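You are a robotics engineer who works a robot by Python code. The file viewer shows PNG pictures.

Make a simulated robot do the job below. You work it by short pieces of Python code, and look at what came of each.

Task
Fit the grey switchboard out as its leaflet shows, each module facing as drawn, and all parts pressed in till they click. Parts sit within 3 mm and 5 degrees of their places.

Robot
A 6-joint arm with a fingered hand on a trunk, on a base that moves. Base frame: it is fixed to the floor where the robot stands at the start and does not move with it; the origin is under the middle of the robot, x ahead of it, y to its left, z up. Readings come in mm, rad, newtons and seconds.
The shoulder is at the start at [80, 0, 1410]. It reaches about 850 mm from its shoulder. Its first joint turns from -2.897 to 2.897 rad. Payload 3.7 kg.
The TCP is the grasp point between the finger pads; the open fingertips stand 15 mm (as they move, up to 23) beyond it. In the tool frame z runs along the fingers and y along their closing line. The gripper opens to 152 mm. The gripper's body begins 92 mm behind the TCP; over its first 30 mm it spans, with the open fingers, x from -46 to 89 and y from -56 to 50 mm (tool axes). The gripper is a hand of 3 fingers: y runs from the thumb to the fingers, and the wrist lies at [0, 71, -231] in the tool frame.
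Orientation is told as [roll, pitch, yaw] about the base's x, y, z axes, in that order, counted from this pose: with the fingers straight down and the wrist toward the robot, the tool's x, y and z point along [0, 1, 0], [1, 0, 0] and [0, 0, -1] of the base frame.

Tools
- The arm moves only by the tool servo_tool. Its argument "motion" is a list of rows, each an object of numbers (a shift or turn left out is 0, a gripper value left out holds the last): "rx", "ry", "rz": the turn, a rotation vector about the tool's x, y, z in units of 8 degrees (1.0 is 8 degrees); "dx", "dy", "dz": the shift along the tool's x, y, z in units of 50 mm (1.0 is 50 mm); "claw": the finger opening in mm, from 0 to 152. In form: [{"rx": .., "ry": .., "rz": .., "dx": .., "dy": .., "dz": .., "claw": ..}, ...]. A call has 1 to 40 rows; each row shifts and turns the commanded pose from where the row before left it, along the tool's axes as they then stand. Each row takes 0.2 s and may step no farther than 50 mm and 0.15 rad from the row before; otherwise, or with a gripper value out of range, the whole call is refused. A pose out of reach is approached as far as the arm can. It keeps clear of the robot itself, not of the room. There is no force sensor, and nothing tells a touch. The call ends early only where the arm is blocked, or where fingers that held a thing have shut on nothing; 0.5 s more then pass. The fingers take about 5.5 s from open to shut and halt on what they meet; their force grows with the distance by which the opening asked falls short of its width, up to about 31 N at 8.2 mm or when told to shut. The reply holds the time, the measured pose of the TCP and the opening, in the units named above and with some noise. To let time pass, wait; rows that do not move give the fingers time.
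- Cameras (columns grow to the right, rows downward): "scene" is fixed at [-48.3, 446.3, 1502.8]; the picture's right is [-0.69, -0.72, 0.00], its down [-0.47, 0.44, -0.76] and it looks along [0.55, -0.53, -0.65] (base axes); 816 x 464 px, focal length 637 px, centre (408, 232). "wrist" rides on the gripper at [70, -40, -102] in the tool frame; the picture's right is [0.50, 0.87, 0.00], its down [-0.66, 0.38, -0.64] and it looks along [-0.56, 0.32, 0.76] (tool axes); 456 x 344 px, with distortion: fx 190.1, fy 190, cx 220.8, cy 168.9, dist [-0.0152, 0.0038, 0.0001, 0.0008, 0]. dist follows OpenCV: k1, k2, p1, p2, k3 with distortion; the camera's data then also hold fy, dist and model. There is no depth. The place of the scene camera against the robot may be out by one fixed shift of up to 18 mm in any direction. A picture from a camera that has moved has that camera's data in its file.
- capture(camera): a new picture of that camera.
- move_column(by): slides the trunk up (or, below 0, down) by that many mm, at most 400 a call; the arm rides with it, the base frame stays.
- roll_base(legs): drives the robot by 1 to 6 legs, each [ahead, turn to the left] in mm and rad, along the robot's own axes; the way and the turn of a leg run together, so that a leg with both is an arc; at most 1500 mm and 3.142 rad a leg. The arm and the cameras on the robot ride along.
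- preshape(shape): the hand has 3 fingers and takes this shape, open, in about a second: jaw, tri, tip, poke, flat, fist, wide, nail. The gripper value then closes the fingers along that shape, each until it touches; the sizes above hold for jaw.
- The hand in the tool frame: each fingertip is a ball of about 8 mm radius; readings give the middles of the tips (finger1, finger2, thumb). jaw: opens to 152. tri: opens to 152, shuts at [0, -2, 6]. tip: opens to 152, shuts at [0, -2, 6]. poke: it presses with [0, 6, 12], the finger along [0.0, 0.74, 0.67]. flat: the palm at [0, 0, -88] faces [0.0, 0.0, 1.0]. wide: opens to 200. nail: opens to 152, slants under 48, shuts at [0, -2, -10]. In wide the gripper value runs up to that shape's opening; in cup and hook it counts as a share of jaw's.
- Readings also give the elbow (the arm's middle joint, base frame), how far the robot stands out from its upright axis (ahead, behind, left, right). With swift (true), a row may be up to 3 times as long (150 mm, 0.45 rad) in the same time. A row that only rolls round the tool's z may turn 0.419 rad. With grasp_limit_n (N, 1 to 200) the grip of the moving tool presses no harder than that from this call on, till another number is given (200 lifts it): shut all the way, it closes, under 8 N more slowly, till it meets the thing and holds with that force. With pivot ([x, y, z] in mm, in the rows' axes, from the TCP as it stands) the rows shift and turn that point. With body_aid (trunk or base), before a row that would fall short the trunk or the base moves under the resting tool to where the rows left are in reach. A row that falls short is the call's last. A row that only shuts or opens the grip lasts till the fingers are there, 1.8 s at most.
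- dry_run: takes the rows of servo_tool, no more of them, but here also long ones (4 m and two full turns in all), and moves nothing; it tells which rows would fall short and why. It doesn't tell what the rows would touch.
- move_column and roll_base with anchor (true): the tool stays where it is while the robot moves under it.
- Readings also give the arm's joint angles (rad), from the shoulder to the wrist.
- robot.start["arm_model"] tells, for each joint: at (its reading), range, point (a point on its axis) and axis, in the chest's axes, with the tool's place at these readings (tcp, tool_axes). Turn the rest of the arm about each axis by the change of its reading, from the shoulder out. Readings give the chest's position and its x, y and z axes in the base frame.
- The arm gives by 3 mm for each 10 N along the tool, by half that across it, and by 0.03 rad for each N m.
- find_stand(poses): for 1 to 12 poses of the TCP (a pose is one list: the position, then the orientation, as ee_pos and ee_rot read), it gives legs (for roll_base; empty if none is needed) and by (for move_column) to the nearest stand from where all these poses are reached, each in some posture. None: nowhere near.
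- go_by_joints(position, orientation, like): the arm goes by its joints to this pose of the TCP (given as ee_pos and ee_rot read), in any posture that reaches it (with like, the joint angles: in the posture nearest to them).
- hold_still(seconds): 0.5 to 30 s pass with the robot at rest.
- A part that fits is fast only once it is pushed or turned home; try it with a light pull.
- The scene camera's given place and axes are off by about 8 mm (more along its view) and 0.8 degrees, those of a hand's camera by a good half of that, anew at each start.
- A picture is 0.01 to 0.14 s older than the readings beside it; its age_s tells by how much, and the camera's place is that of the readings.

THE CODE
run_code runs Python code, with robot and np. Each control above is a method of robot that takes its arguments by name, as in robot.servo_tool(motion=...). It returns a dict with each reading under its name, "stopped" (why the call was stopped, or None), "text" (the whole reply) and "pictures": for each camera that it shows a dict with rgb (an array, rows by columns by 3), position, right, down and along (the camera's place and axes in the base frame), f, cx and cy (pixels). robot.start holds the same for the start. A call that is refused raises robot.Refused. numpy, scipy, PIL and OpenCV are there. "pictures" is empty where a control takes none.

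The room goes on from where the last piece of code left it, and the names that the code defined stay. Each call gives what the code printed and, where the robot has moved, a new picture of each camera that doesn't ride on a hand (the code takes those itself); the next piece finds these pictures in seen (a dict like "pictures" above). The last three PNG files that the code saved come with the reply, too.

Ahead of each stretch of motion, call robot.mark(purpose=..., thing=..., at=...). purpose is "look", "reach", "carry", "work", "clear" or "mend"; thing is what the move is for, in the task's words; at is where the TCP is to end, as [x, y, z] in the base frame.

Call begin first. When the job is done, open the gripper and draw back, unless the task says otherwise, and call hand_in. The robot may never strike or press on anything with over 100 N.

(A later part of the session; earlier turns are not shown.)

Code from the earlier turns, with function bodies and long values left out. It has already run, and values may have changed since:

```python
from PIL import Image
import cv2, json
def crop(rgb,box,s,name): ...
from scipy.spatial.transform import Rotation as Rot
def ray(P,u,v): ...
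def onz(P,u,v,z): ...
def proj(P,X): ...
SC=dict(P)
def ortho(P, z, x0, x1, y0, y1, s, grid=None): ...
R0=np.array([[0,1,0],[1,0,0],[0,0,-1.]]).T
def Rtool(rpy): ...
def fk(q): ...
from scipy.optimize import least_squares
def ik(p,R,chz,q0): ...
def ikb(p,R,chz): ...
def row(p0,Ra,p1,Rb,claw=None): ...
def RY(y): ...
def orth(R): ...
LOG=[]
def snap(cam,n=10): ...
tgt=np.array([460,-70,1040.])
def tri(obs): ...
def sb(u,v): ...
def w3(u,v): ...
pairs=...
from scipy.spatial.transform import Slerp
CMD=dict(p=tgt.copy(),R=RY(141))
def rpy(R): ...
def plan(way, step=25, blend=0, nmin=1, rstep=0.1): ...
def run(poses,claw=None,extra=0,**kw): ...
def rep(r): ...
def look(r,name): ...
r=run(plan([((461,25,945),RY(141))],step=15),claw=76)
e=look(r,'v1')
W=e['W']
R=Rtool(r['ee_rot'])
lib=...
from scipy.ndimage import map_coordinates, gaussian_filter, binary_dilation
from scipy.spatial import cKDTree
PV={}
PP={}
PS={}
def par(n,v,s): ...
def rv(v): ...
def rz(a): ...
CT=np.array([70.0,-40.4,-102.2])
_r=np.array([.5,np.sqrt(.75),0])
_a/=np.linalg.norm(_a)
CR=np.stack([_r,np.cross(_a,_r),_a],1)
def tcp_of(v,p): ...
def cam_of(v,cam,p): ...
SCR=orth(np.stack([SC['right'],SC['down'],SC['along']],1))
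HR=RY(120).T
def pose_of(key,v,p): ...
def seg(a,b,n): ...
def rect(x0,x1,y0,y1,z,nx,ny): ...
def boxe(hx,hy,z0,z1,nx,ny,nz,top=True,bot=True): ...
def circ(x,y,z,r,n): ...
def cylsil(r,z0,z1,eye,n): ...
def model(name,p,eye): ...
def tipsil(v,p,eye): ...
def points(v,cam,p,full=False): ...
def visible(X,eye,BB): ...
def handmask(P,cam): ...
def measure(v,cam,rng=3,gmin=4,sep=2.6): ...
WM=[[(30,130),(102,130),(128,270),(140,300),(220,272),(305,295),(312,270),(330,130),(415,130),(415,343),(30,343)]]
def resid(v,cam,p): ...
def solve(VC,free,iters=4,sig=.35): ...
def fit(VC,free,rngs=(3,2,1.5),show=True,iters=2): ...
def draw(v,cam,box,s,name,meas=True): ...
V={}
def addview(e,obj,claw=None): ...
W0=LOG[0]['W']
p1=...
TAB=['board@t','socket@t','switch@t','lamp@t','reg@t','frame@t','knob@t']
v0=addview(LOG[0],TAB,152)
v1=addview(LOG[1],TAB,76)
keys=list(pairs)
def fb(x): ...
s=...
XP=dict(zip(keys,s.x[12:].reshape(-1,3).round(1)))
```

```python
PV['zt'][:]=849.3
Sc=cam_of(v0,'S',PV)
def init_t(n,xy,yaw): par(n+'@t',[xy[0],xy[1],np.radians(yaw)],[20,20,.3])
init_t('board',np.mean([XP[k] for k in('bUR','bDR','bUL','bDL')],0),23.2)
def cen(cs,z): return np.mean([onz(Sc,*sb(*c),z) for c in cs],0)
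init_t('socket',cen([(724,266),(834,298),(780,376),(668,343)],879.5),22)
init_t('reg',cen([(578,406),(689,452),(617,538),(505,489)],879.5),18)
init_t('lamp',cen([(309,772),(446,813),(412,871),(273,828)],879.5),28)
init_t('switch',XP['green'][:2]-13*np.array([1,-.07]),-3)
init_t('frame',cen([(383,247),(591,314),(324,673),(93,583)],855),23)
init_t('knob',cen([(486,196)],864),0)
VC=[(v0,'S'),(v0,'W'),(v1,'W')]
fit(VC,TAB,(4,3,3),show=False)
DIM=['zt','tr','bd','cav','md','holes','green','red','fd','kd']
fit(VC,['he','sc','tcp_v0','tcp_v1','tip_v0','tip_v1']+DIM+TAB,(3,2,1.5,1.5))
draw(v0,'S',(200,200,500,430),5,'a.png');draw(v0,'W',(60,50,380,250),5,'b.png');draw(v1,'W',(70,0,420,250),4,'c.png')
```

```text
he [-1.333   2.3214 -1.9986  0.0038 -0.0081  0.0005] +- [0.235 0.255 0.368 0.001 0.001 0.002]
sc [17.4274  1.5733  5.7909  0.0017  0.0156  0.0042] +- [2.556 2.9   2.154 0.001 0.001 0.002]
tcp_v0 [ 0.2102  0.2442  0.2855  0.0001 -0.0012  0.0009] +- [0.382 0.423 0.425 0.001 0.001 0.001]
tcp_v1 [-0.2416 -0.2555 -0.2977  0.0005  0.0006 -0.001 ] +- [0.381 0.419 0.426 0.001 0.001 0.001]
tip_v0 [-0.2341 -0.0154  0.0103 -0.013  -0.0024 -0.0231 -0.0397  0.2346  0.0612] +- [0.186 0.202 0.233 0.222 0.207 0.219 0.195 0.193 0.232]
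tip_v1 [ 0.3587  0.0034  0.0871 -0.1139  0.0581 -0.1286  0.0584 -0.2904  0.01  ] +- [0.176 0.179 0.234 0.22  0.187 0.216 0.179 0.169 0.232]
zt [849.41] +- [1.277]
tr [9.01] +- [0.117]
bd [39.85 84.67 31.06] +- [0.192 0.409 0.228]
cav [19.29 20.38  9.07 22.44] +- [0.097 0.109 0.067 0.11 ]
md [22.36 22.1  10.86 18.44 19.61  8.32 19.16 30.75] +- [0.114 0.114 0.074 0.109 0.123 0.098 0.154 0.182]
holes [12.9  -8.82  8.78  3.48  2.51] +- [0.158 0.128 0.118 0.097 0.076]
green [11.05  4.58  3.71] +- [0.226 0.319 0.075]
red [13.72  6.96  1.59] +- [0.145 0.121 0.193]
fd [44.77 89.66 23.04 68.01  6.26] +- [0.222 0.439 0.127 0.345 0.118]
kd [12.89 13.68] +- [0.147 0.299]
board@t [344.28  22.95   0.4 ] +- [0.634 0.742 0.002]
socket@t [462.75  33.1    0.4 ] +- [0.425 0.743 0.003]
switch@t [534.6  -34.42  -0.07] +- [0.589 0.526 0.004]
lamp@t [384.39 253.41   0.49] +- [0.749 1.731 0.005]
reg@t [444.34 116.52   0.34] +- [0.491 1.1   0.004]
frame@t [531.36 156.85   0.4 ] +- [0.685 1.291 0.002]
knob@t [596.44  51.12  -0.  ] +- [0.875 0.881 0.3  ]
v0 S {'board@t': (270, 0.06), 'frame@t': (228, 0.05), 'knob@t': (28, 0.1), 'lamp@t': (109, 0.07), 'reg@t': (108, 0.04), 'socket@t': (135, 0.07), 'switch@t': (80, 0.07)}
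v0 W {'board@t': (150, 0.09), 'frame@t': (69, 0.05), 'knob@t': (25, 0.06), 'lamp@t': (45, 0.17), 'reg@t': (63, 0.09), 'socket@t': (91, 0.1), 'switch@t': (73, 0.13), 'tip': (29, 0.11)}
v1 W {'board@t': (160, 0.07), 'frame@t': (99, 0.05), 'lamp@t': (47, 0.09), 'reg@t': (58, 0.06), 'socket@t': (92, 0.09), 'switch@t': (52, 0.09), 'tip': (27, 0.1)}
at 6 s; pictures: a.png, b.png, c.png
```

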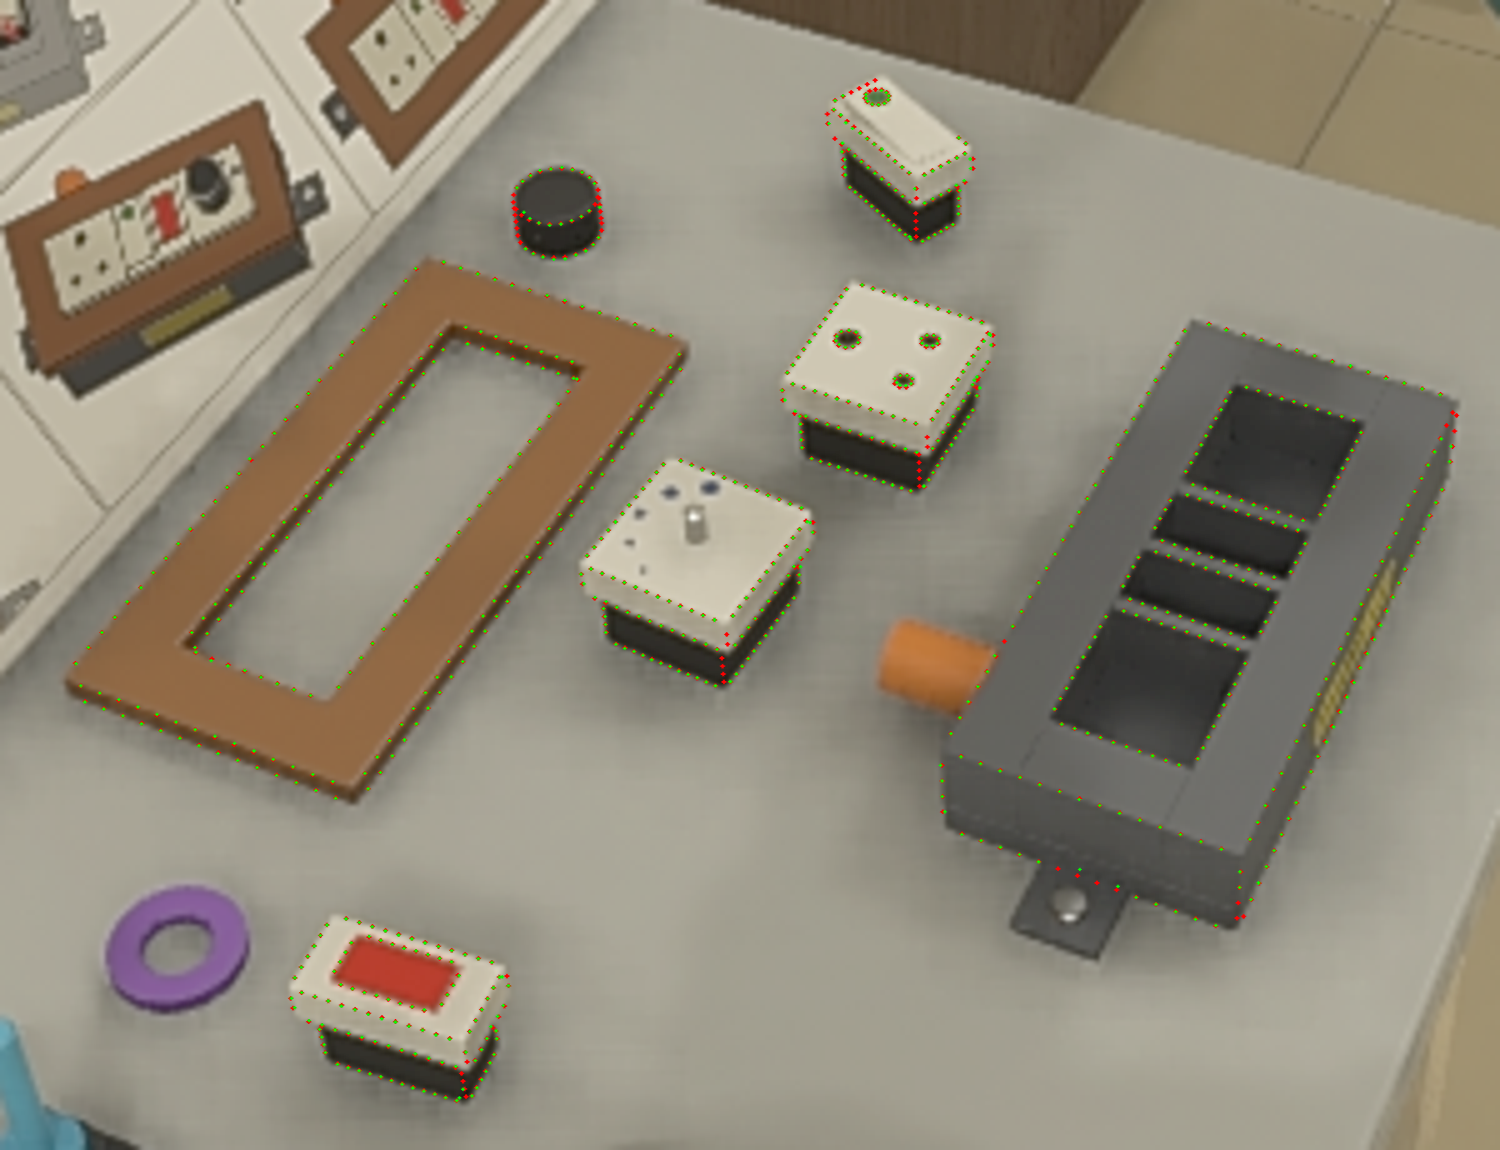

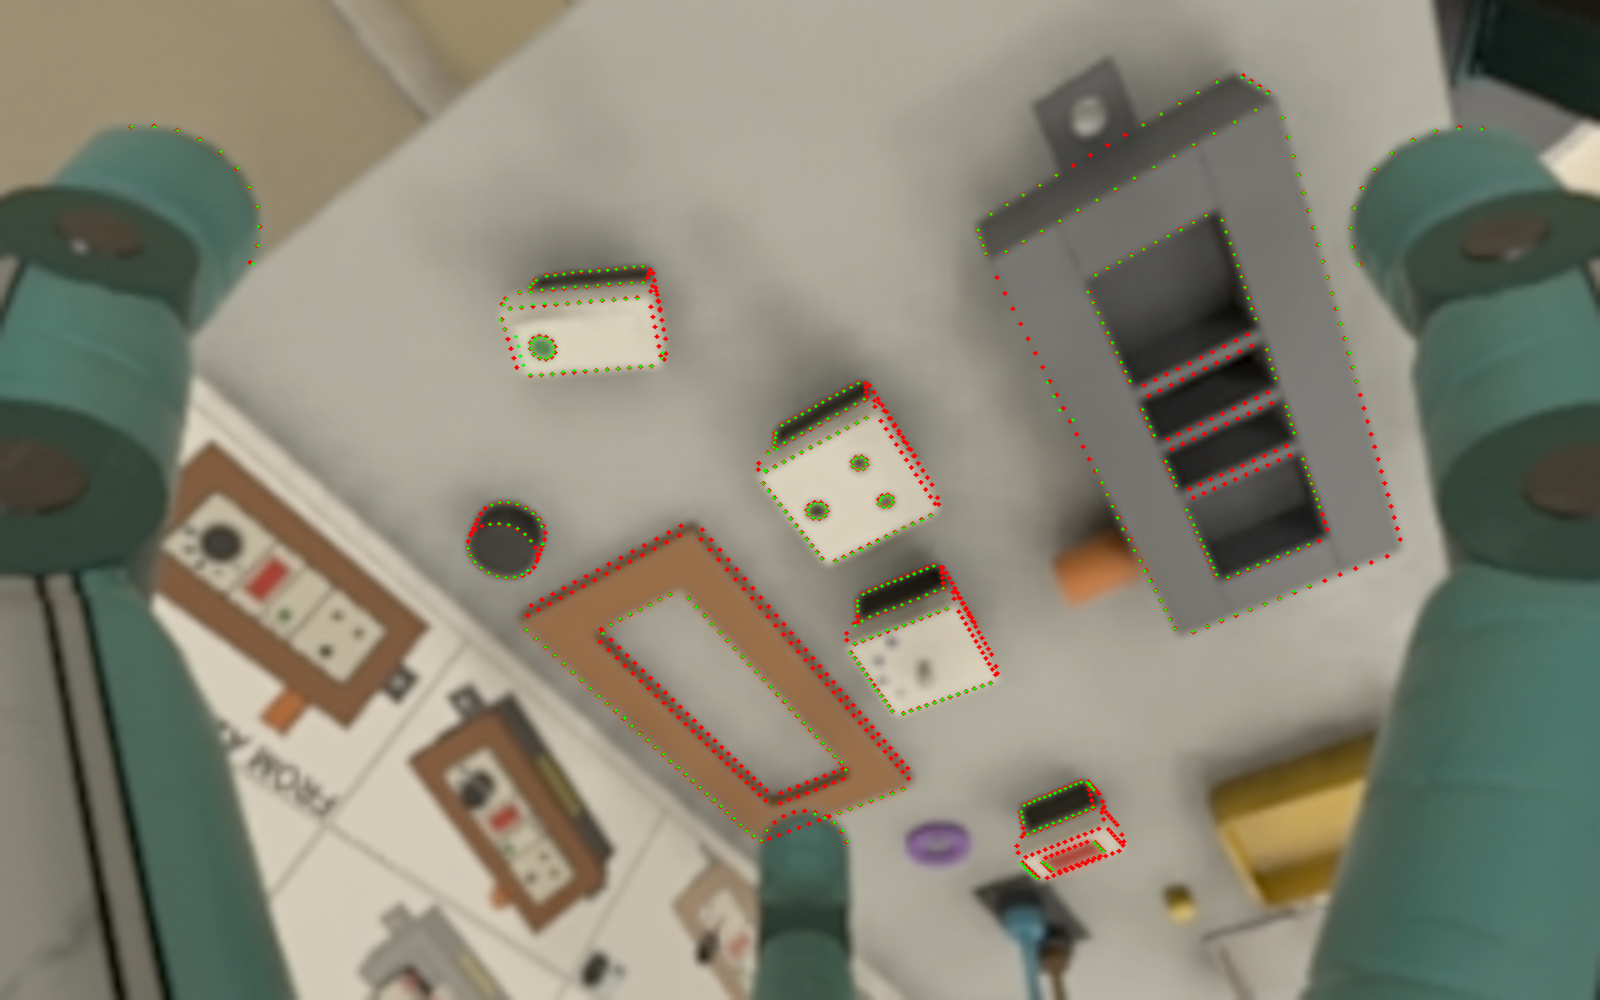

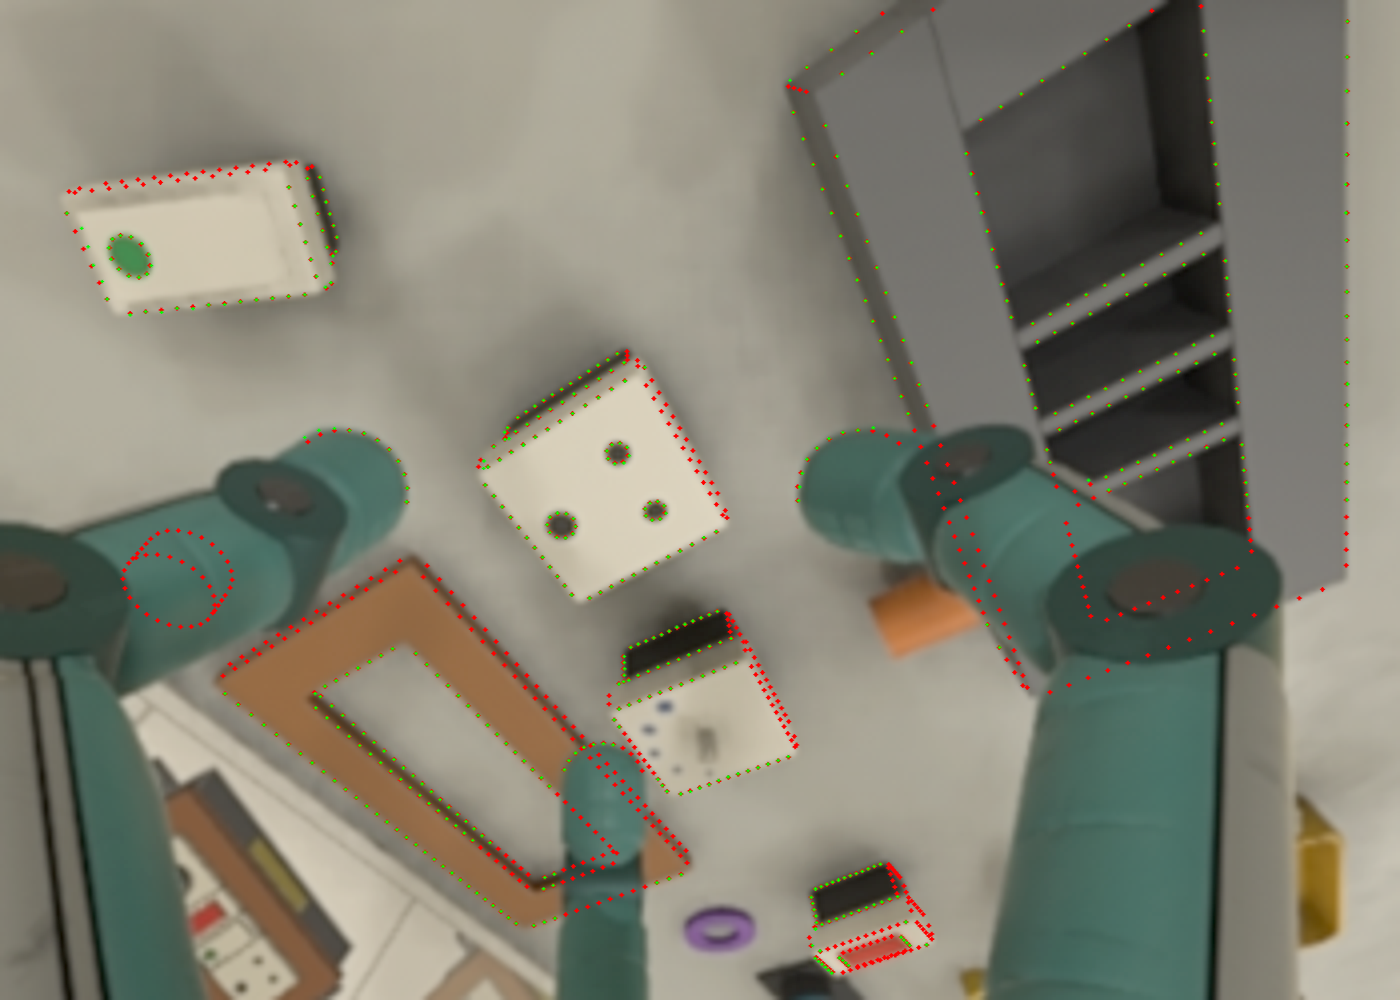

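```python
def objw(key,off):
    t,R=pose_of(key,v0,PV); return t+R@np.array(off,float)
yaw=np.degrees(PV['socket@t'][2]); g=objw('socket@t',(-2,0,30.75-4.5+6)); print(g,yaw)
robot.mark(purpose='reach',thing='socket module',at=g.tolist())
r=run(plan([(g+[0,0,30],RY(yaw+120)),(g,RY(yaw+120))],step=14,blend=10),claw=68)
e=look(r,'v2'); v2=addview(e,TAB,68)
r=run([],claw=0,extra=2,grasp_limit_n=12)
e=look(r,'v3')
crop(LOG[-2]['W']['rgb'],(0,0,456,344),3,'a.png');crop(e['W']['rgb'],(0,0,456,344),3,'b.png')
```

```text
[460.9072761   32.309564   881.66440101] 23.149711613905243
t 8.2 stopped None cmd [460.9  32.3 881.7] meas-cmd [-0.8 -0.1 -1. ] fk-cmd [-0.8  0.1 -0.7] rot [0.0002 0.0036 0.0006]
   w 67.5 [[37.3, 20.5, 6.0], [-36.5, 21.1, 6.0], [0.0, -41.7, 6.0]] q [-0.227, 0.108, 0.0, 1.737, -0.524, -1.381, -2.297] chest [0.3, 0.5, 1409.3] [-770.0, 70.0]
t 11.3 stopped None cmd [460.9  32.3 881.7] meas-cmd [-0.8 -0.3 -0.6] fk-cmd [-1.2 -0.8 -0.5] rot [0.0002 0.0036 0.0006]
   w 0.1 [[7.7, 5.4, 5.7], [-8.4, 4.2, 7.3], [0.5, -6.1, 7.5]] q [-0.225, 0.106, 0.0, 1.74, -0.524, -1.381, -2.297] chest [0.3, 0.5, 1409.3] [-770.0, 70.0]
at 11 s; pictures: scene, a.png, b.png
```

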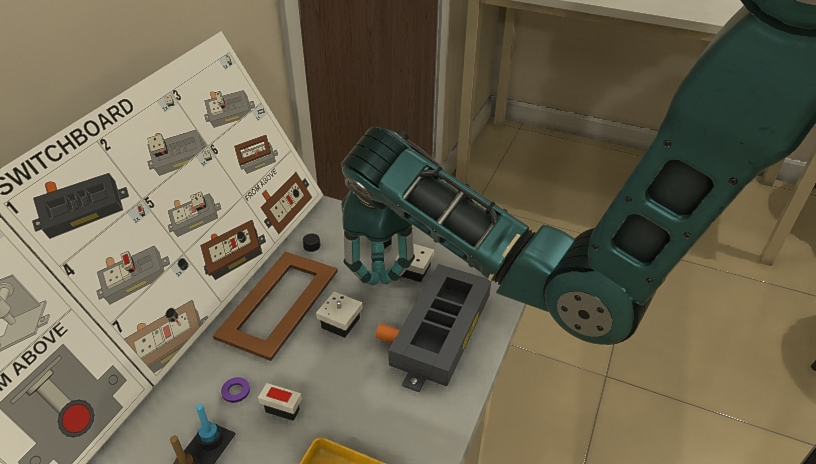

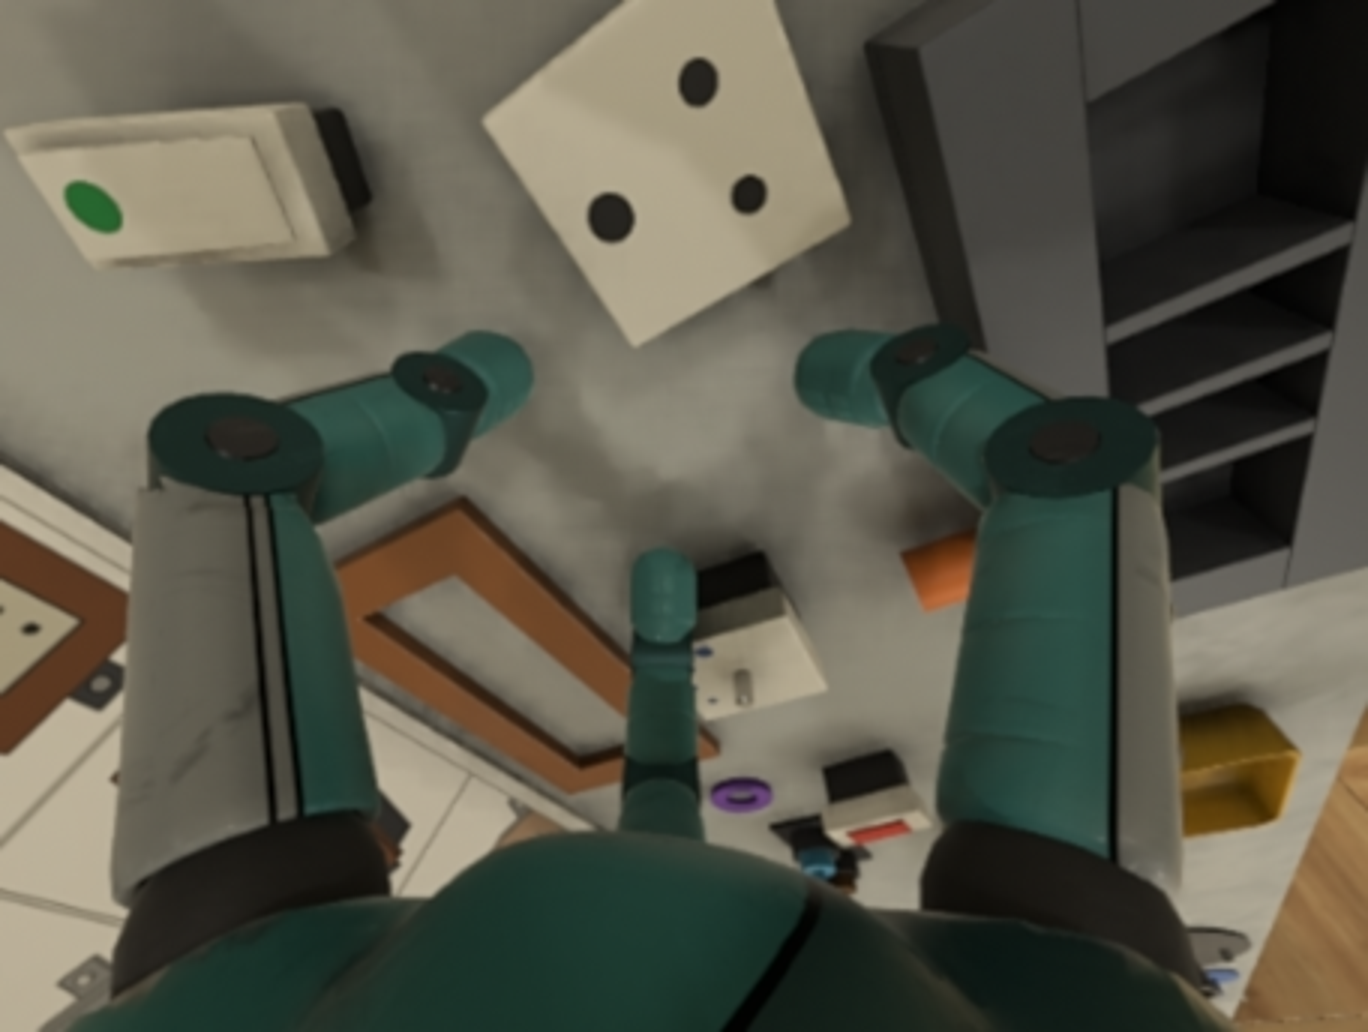

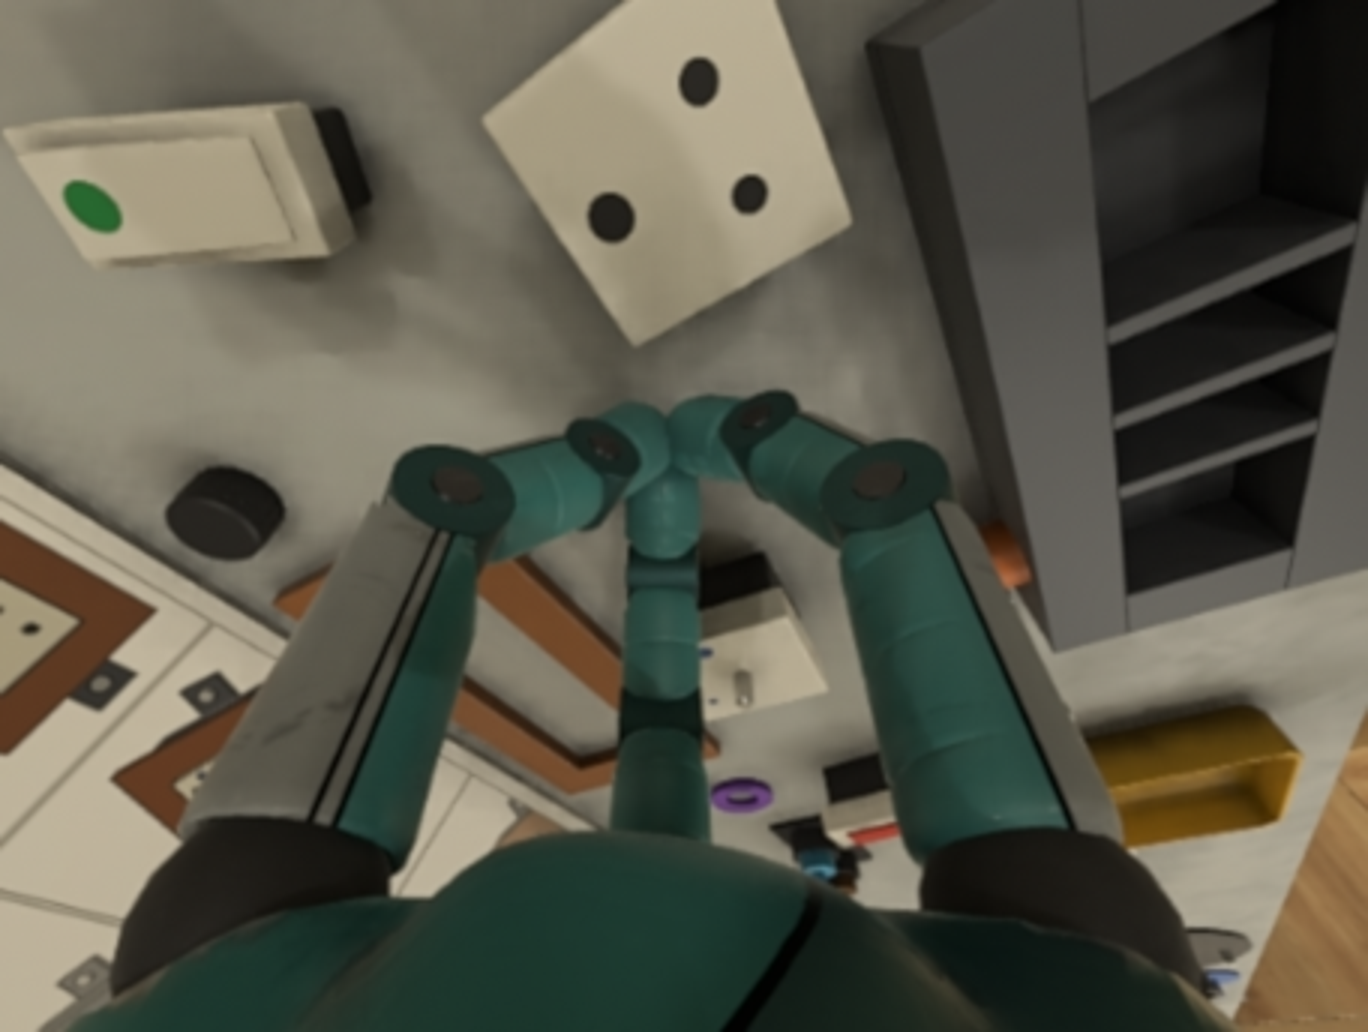

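```python
v3=addview(LOG[3],TAB,None)
def holes_pose(v,uvs,z):
    P=cam_of(v,'W',PV); X=np.array([onz(P,*w3(*u),z) for u in uvs]); print(X.round(1),np.linalg.norm(X[1]-X[2]))
    m=(X[1]+X[2])/2; d=X[0]-m; d/=np.linalg.norm(d); return m+8.82*d,np.degrees(np.arctan2(d[1],d[0]))
c,y=holes_pose(v2,[(611,217),(748,194),(698,82)],880.4); print(c,y)
par('socket@t2',[c[0],c[1],np.radians(y)],[20,20,.3])
TAB2=[k if k!='socket@t' else 'socket@t2' for k in TAB]; v2['obj']=list(TAB2); v3['obj']=list(TAB2)
VC=[(v0,'S'),(v0,'W'),(v1,'W'),(v2,'W'),(v3,'W')]
fit(VC[3:],['tcp_v2','tcp_v3','socket@t2'],(4,3),show=False)
fit(VC,['he','sc','tcp_v0','tcp_v1','tcp_v2','tcp_v3','tip_v0','tip_v1','tip_v2']+DIM+TAB+['socket@t2'],(2,1.5))
draw(v2,'S',(200,170,500,430),5,'a.png');draw(v2,'W',(0,0,456,300),3,'b.png')
```

```text
[[462.4 -21.8 880.4]
 [439.3 -22.5 880.4]
 [446.3 -38.5 880.4]] 17.40873087564854
[450.84416302 -26.90385163 880.4       ] 24.03281588979431
he [-1.6235  2.2908 -1.7099  0.0032 -0.0073  0.0006] +- [0.19  0.197 0.333 0.001 0.001 0.002]
sc [17.3008  3.3872  6.3917  0.0012  0.0164  0.0039] +- [1.776 1.972 1.637 0.001 0.001 0.002]
tcp_v0 [ 0.35    0.3173  0.3684  0.0002 -0.0015  0.0009] +- [0.319 0.353 0.413 0.001 0.001 0.001]
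tcp_v1 [-0.186  -0.023  -0.4348  0.0005  0.0001 -0.001 ] +- [0.261 0.261 0.259 0.001 0.001 0.001]
tcp_v2 [-0.1947 -0.3466  0.2545 -0.0002  0.0008 -0.0003] +- [0.262 0.266 0.304 0.001 0.001 0.001]
tcp_v3 [-0.0012  0.0349 -0.2007  0.      0.      0.0003] +- [0.262 0.266 0.305 0.001 0.001 0.001]
tip_v0 [-0.3857 -0.0243  0.021  -0.0167 -0.0321 -0.0078 -0.1203  0.3375  0.0601] +- [0.175 0.19  0.229 0.217 0.202 0.215 0.182 0.18  0.228]
tip_v1 [ 0.2842  0.0004  0.0691 -0.1045  0.035  -0.1089  0.0003 -0.2977 -0.0211] +- [0.168 0.168 0.232 0.218 0.181 0.213 0.169 0.154 0.23 ]
tip_v2 [ 0.3093  0.179  -0.0001 -0.007   0.0087 -0.0176  0.0604 -0.2159  0.0206] +- [0.197 0.179 0.232 0.22  0.181 0.222 0.169 0.156 0.231]
zt [848.44] +- [0.728]
tr [9.08] +- [0.105]
bd [39.89 84.83 31.34] +- [0.128 0.273 0.144]
cav [19.4  20.43  9.11 22.49] +- [0.066 0.071 0.044 0.074]
md [22.39 22.11 10.86 18.51 19.59  8.31 19.33 30.96] +- [0.074 0.074 0.051 0.077 0.093 0.074 0.1   0.12 ]
holes [12.89 -8.9   8.84  3.82  2.84] +- [0.082 0.059 0.053 0.047 0.034]
green [10.84  4.74  3.88] +- [0.206 0.237 0.04 ]
red [13.76  6.98  1.43] +- [0.119 0.12  0.162]
fd [44.82 89.77 23.06 68.14  6.41] +- [0.149 0.293 0.087 0.234 0.069]
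kd [12.9  13.76] +- [0.14  0.291]
board@t [344.23  23.51   0.4 ] +- [0.431 0.47  0.002]
socket@t [462.92  33.65   0.4 ] +- [0.291 0.448 0.003]
switch@t [534.91 -34.03  -0.07] +- [0.401 0.346 0.003]
lamp@t [384.47 254.39   0.49] +- [0.557 1.082 0.005]
reg@t [444.47 117.26   0.34] +- [0.343 0.668 0.004]
frame@t [531.6  157.66   0.4 ] +- [0.469 0.795 0.002]
knob@t [596.84  51.7    0.  ] +- [0.605 0.575 0.3  ]
socket@t2 [450.76 -26.95   0.42] +- [0.286 0.331 0.002]
v0 S {'board@t': (271, 0.07), 'frame@t': (228, 0.06), 'knob@t': (28, 0.09), 'lamp@t': (109, 0.09), 'reg@t': (108, 0.04), 'socket@t': (135, 0.08), 'switch@t': (80, 0.1)}
v0 W {'board@t': (150, 0.12), 'frame@t': (69, 0.06), 'knob@t': (25, 0.05), 'lamp@t': (45, 0.21), 'reg@t': (63, 0.1), 'socket@t': (92, 0.15), 'switch@t': (73, 0.12), 'tip': (29, 0.12)}
v1 W {'board@t': (160, 0.07), 'frame@t': (107, 0.06), 'lamp@t': (47, 0.08), 'reg@t': (57, 0.06), 'socket@t': (92, 0.11), 'switch@t': (52, 0.08), 'tip': (28, 0.1)}
v2 W {'board@t': (106, 0.06), 'frame@t': (165, 0.06), 'lamp@t': (56, 0.15), 'reg@t': (48, 0.07), 'socket@t2': (66, 0.13), 'switch@t': (53, 0.16), 'tip': (31, 0.24)}
v3 W {'board@t': (114, 0.06), 'frame@t': (103, 0.06), 'lamp@t': (41, 0.13), 'reg@t': (46, 0.06), 'socket@t2': (66, 0.08), 'switch@t': (52, 0.18)}
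at 11 s; pictures: a.png, b.png
```

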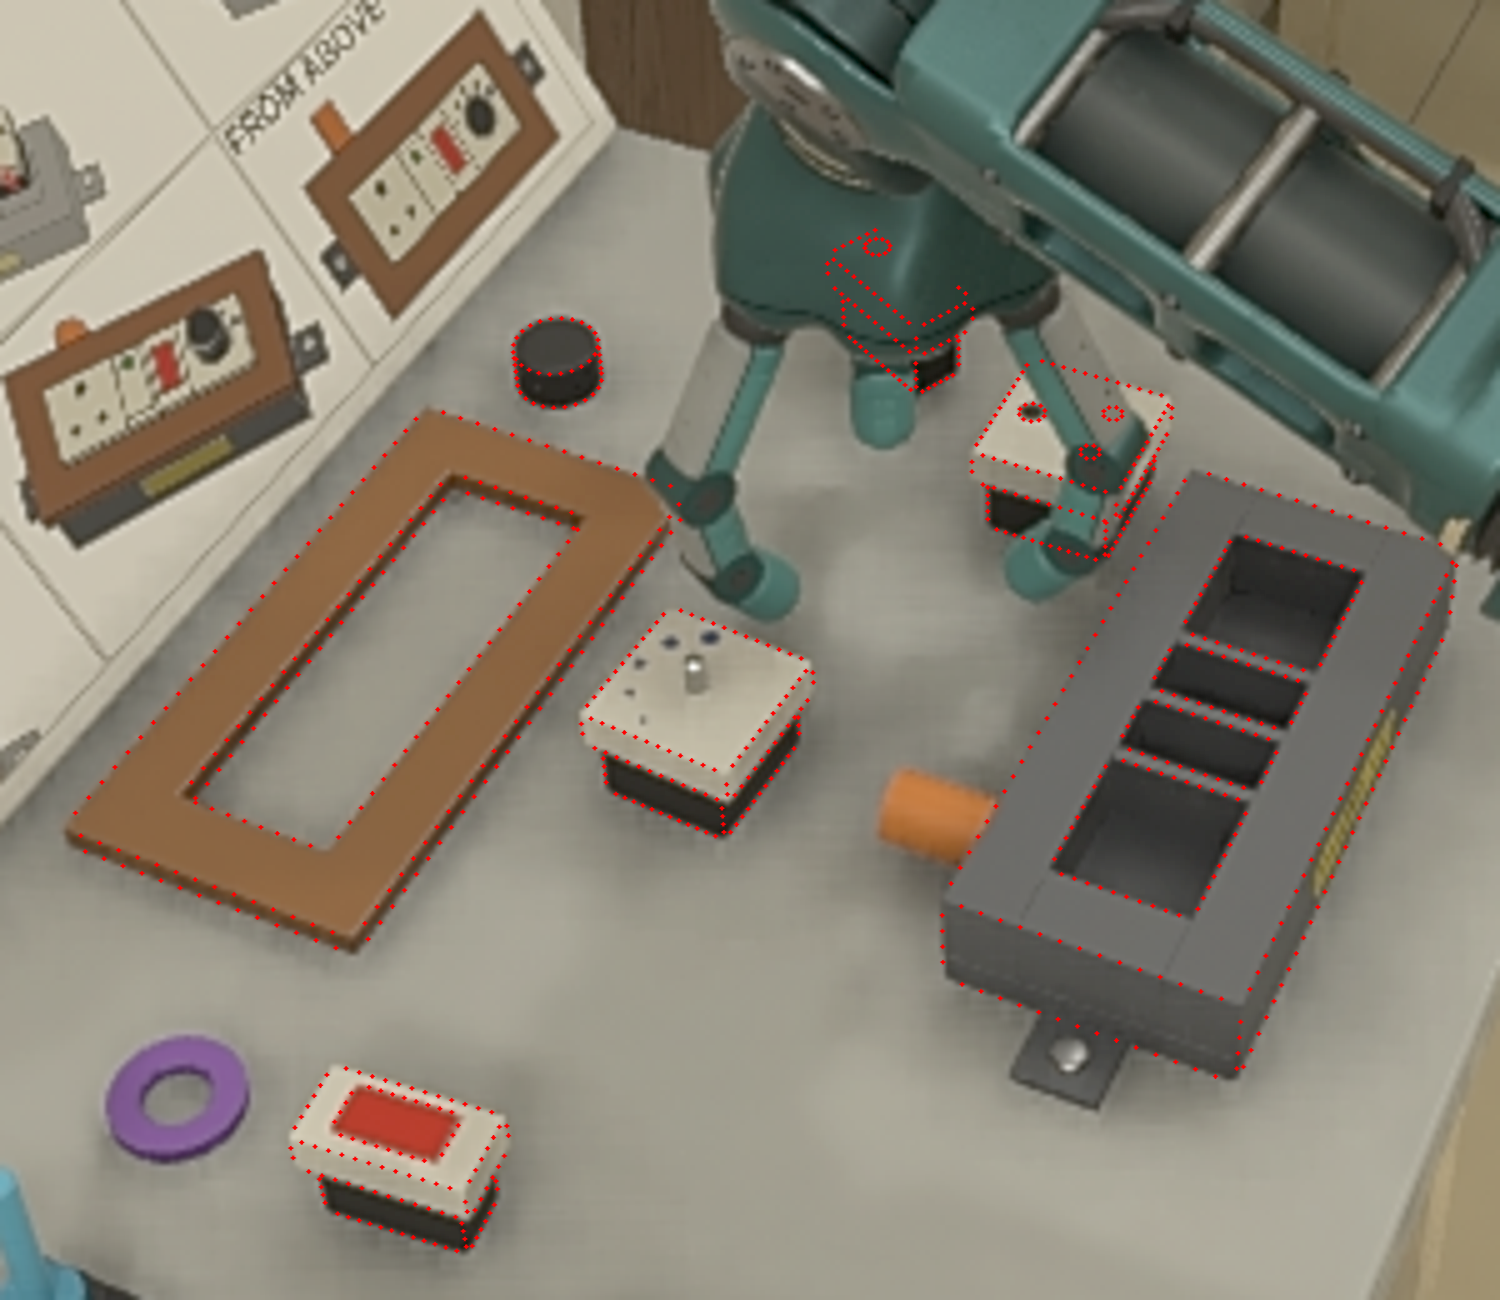

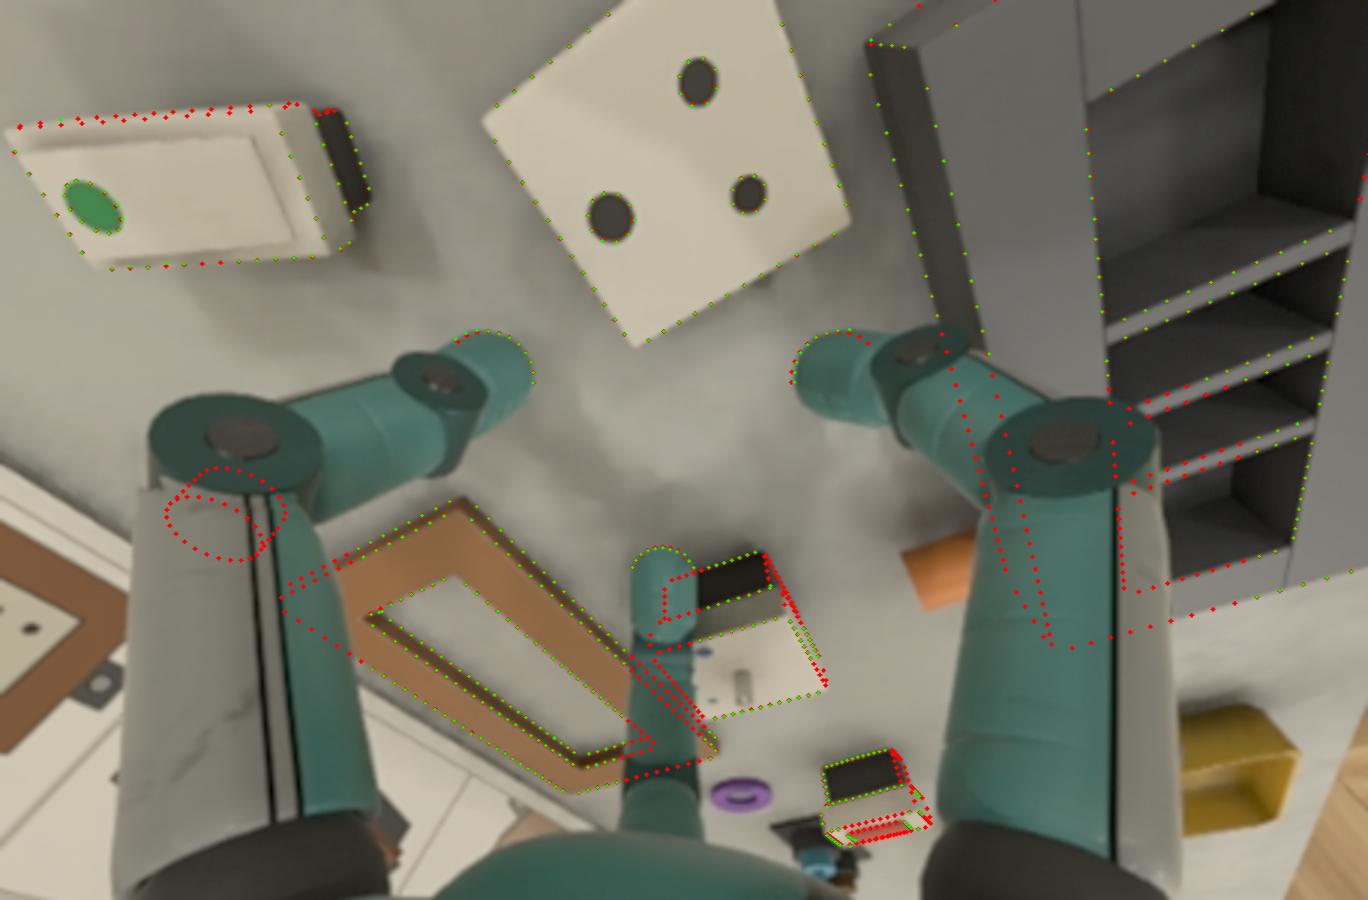

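```python
yaw=np.degrees(PV['socket@t2'][2]); g=objw('socket@t2',(-4,-3.2,31-4.5+6+.5)); print(g,yaw)
Rg=RY(yaw+126)
tb,Rb=pose_of('board@t',v0,PV)
def tipsw(p,R,op): rr=op/2+8; return p+np.array([[rr*.866,rr*.5,6],[-rr*.866,rr*.5,6],[0,-rr,6]])@R.T
print(((tipsw(g,Rg,68)-tb)@Rb).round(1))
robot.mark(purpose='mend',thing='socket module',at=g.tolist())
up=CMD['p'].copy(); up[2]=914
ps=plan([(up,CMD['R']),((g[0],g[1],914),Rg),(g,Rg)],step=8,blend=10); print(len(ps),[p.round() for p,_ in ps])
r=run(ps,claw=68)
e=look(r,'v4'); v4=addview(e,TAB2,68)
fit([(v4,'W')],['tcp_v4'],(3,2))
draw(v4,'W',(0,0,456,300),3,'a.png')
```

```text
[448.40221708 -31.49665518 881.43811161] 23.955553891733672
[[  32.5  -96.5   27. ]
 [  90.7  -52.9   27. ]
 [  99.4 -125.1   27. ]]
18 [array([461.,  32., 885.]), array([461.,  32., 893.]), array([461.,  32., 901.]), array([461.,  32., 908.]), array([460.,  28., 912.]), array([459.,  23., 914.]), array([458.,  15., 914.]), array([456.,   8., 914.]), array([455.,   0., 914.]), array([453.,  -7., 914.]), array([452., -15., 914.]), array([450., -22., 914.]), array([449., -28., 912.]), array([449., -31., 908.]), array([448., -31., 901.]), array([448., -31., 893.]), array([448., -31., 885.]), array([448., -31., 881.])]
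t 15.1 stopped None cmd [448.4 -31.5 881.4] meas-cmd [-0.6 -0.7 -0.2] fk-cmd [-0.4  0.5 -0.5] rot [ 0.0029  0.003  -0.0042]
   w 67.3 [[37.0, 21.0, 5.9], [-35.8, 21.4, 5.6], [-0.1, -42.1, 6.4]] q [-0.012, 0.035, 0.0, 1.827, -0.351, -1.26, -2.599] chest [0.4, 0.5, 1409.3] [-770.0, 70.0]
tcp_v4 [ 0.129  -0.1226  0.2526  0.0007  0.0013 -0.0009] +- [0.046 0.044 0.066 0.    0.001 0.   ]
v4 W {'board@t': (38, 0.07), 'frame@t': (171, 0.07), 'lamp@t': (27, 0.16), 'reg@t': (32, 0.1), 'socket@t2': (88, 0.13), 'switch@t': (15, 0.24), 'tip': (23, 0.24)}
at 15 s; pictures: scene, a.png
```

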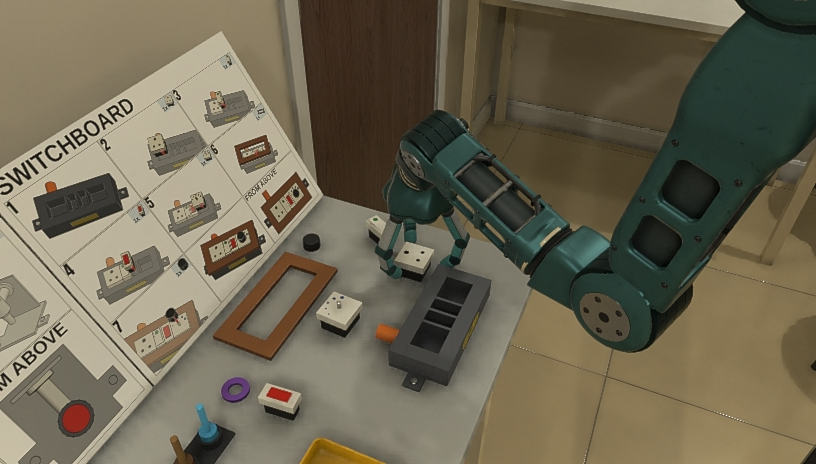

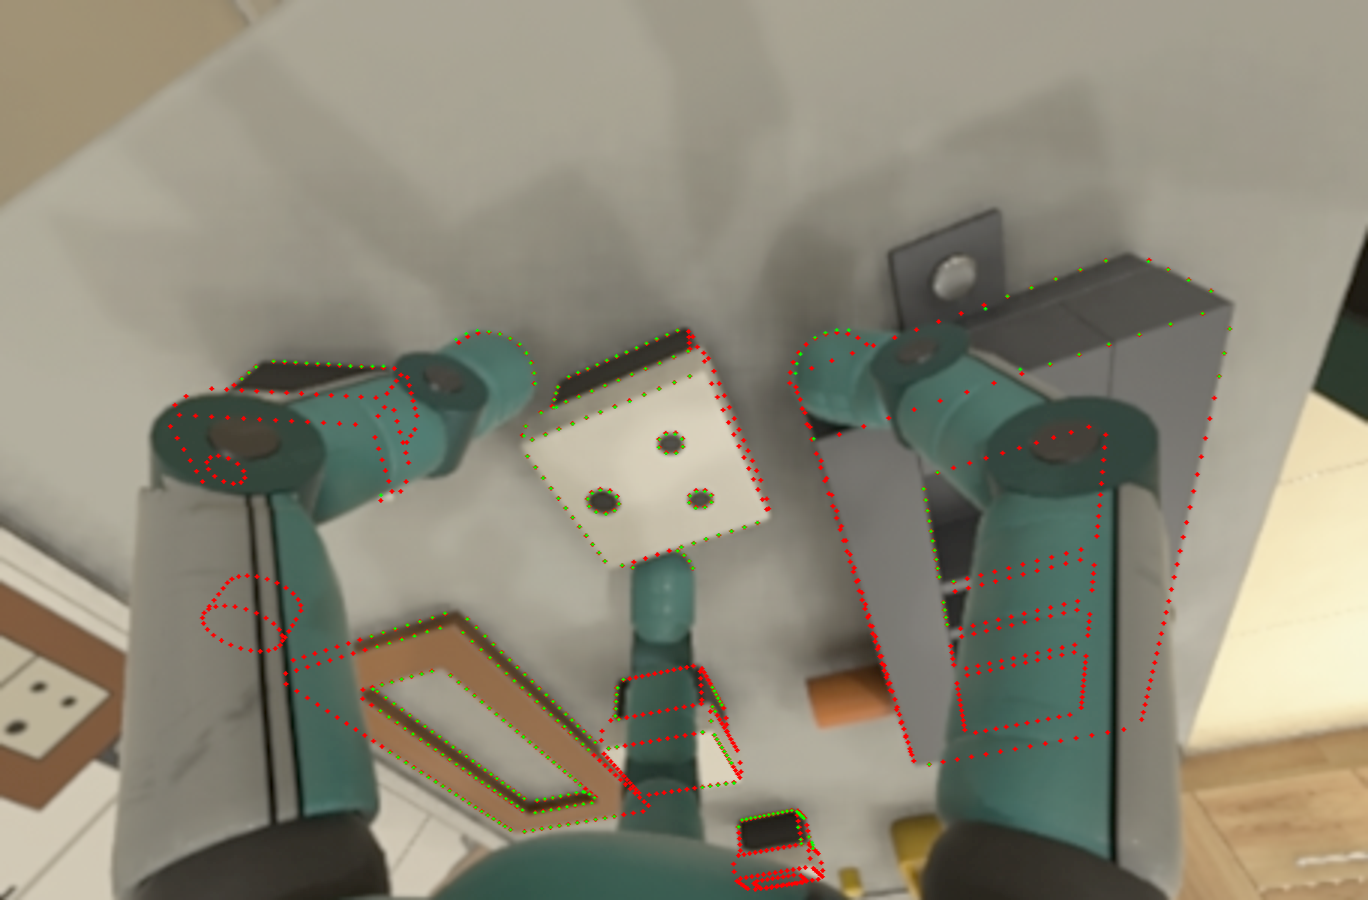

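```python
robot.mark(purpose='reach',thing='socket module',at=g.tolist())
r=run([],claw=0,extra=1,grasp_limit_n=12)
e=look(r,'v5')
def restate(old,new,v,sig=(3,3,3,.1,.1,.1),vold=None):
    t,R=pose_of(old,vold or v,PV); kind=new.split('@')[1][0]
    if kind=='h': t0,Rr=tcp_of(v,PV); Rr=Rr@HR
    elif kind=='b': t0,Rr=pose_of('board@t',v,PV); t0=t0+[0,0,PV['bd'][2]]
    par(new,np.r_[Rr.T@(t-t0),Rot.from_matrix(Rr.T@R).as_rotvec()],sig)
    v['obj']=[new if k==old else k for k in v['obj']]
v5=addview(e,TAB2); restate('socket@t2','socket@h5',v5); print(PV['socket@h5'])
fit([(v5,'W')],['tcp_v5','socket@h5'],(6,4,3,2))
print(np.array(r['fingertips'])@HR)
draw(v5,'W',(100,50,350,250),5,'a.png');draw(v5,'S',(350,200,500,320),8,'b.png')
```

```text
t 17.3 stopped None cmd [448.4 -31.5 881.4] meas-cmd [-0.4 -0.8 -0.3] fk-cmd [ 0.1  0.5 -0.3] rot [ 0.0037  0.0025 -0.0022]
   w 45.5 [[19.1, 10.3, 3.6], [-28.5, 16.8, 5.9], [0.1, -30.1, 5.0]] q [-0.012, 0.035, 0.0, 1.827, -0.351, -1.258, -2.599] chest [0.2, 0.5, 1409.3] [-770.0, 70.0]
[  4.39979452   2.71531819 -32.8206568   -0.00214426  -0.00002303  -0.10359669]
tcp_v5 [ 0.1471  0.11   -0.3455 -0.0001  0.0009 -0.0006] +- [0.095 0.056 0.082 0.    0.001 0.   ]
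socket@h5 [  0.4243   3.238  -30.7558  -0.0239   0.0679  -0.048 ] +- [0.406 0.193 0.329 0.004 0.013 0.009]
v5 W {'board@t': (28, 0.1), 'frame@t': (167, 0.08), 'lamp@t': (22, 0.09), 'reg@t': (31, 0.08), 'socket@h5': (42, 0.1), 'switch@t': (22, 0.1)}
[[-21.69108521  -0.62993834  -3.6       ]
 [ 16.28172401  28.79922678  -5.9       ]
 [ 14.96339746 -26.11736465  -5.        ]]
at 17 s; pictures: scene, a.png, b.png
```

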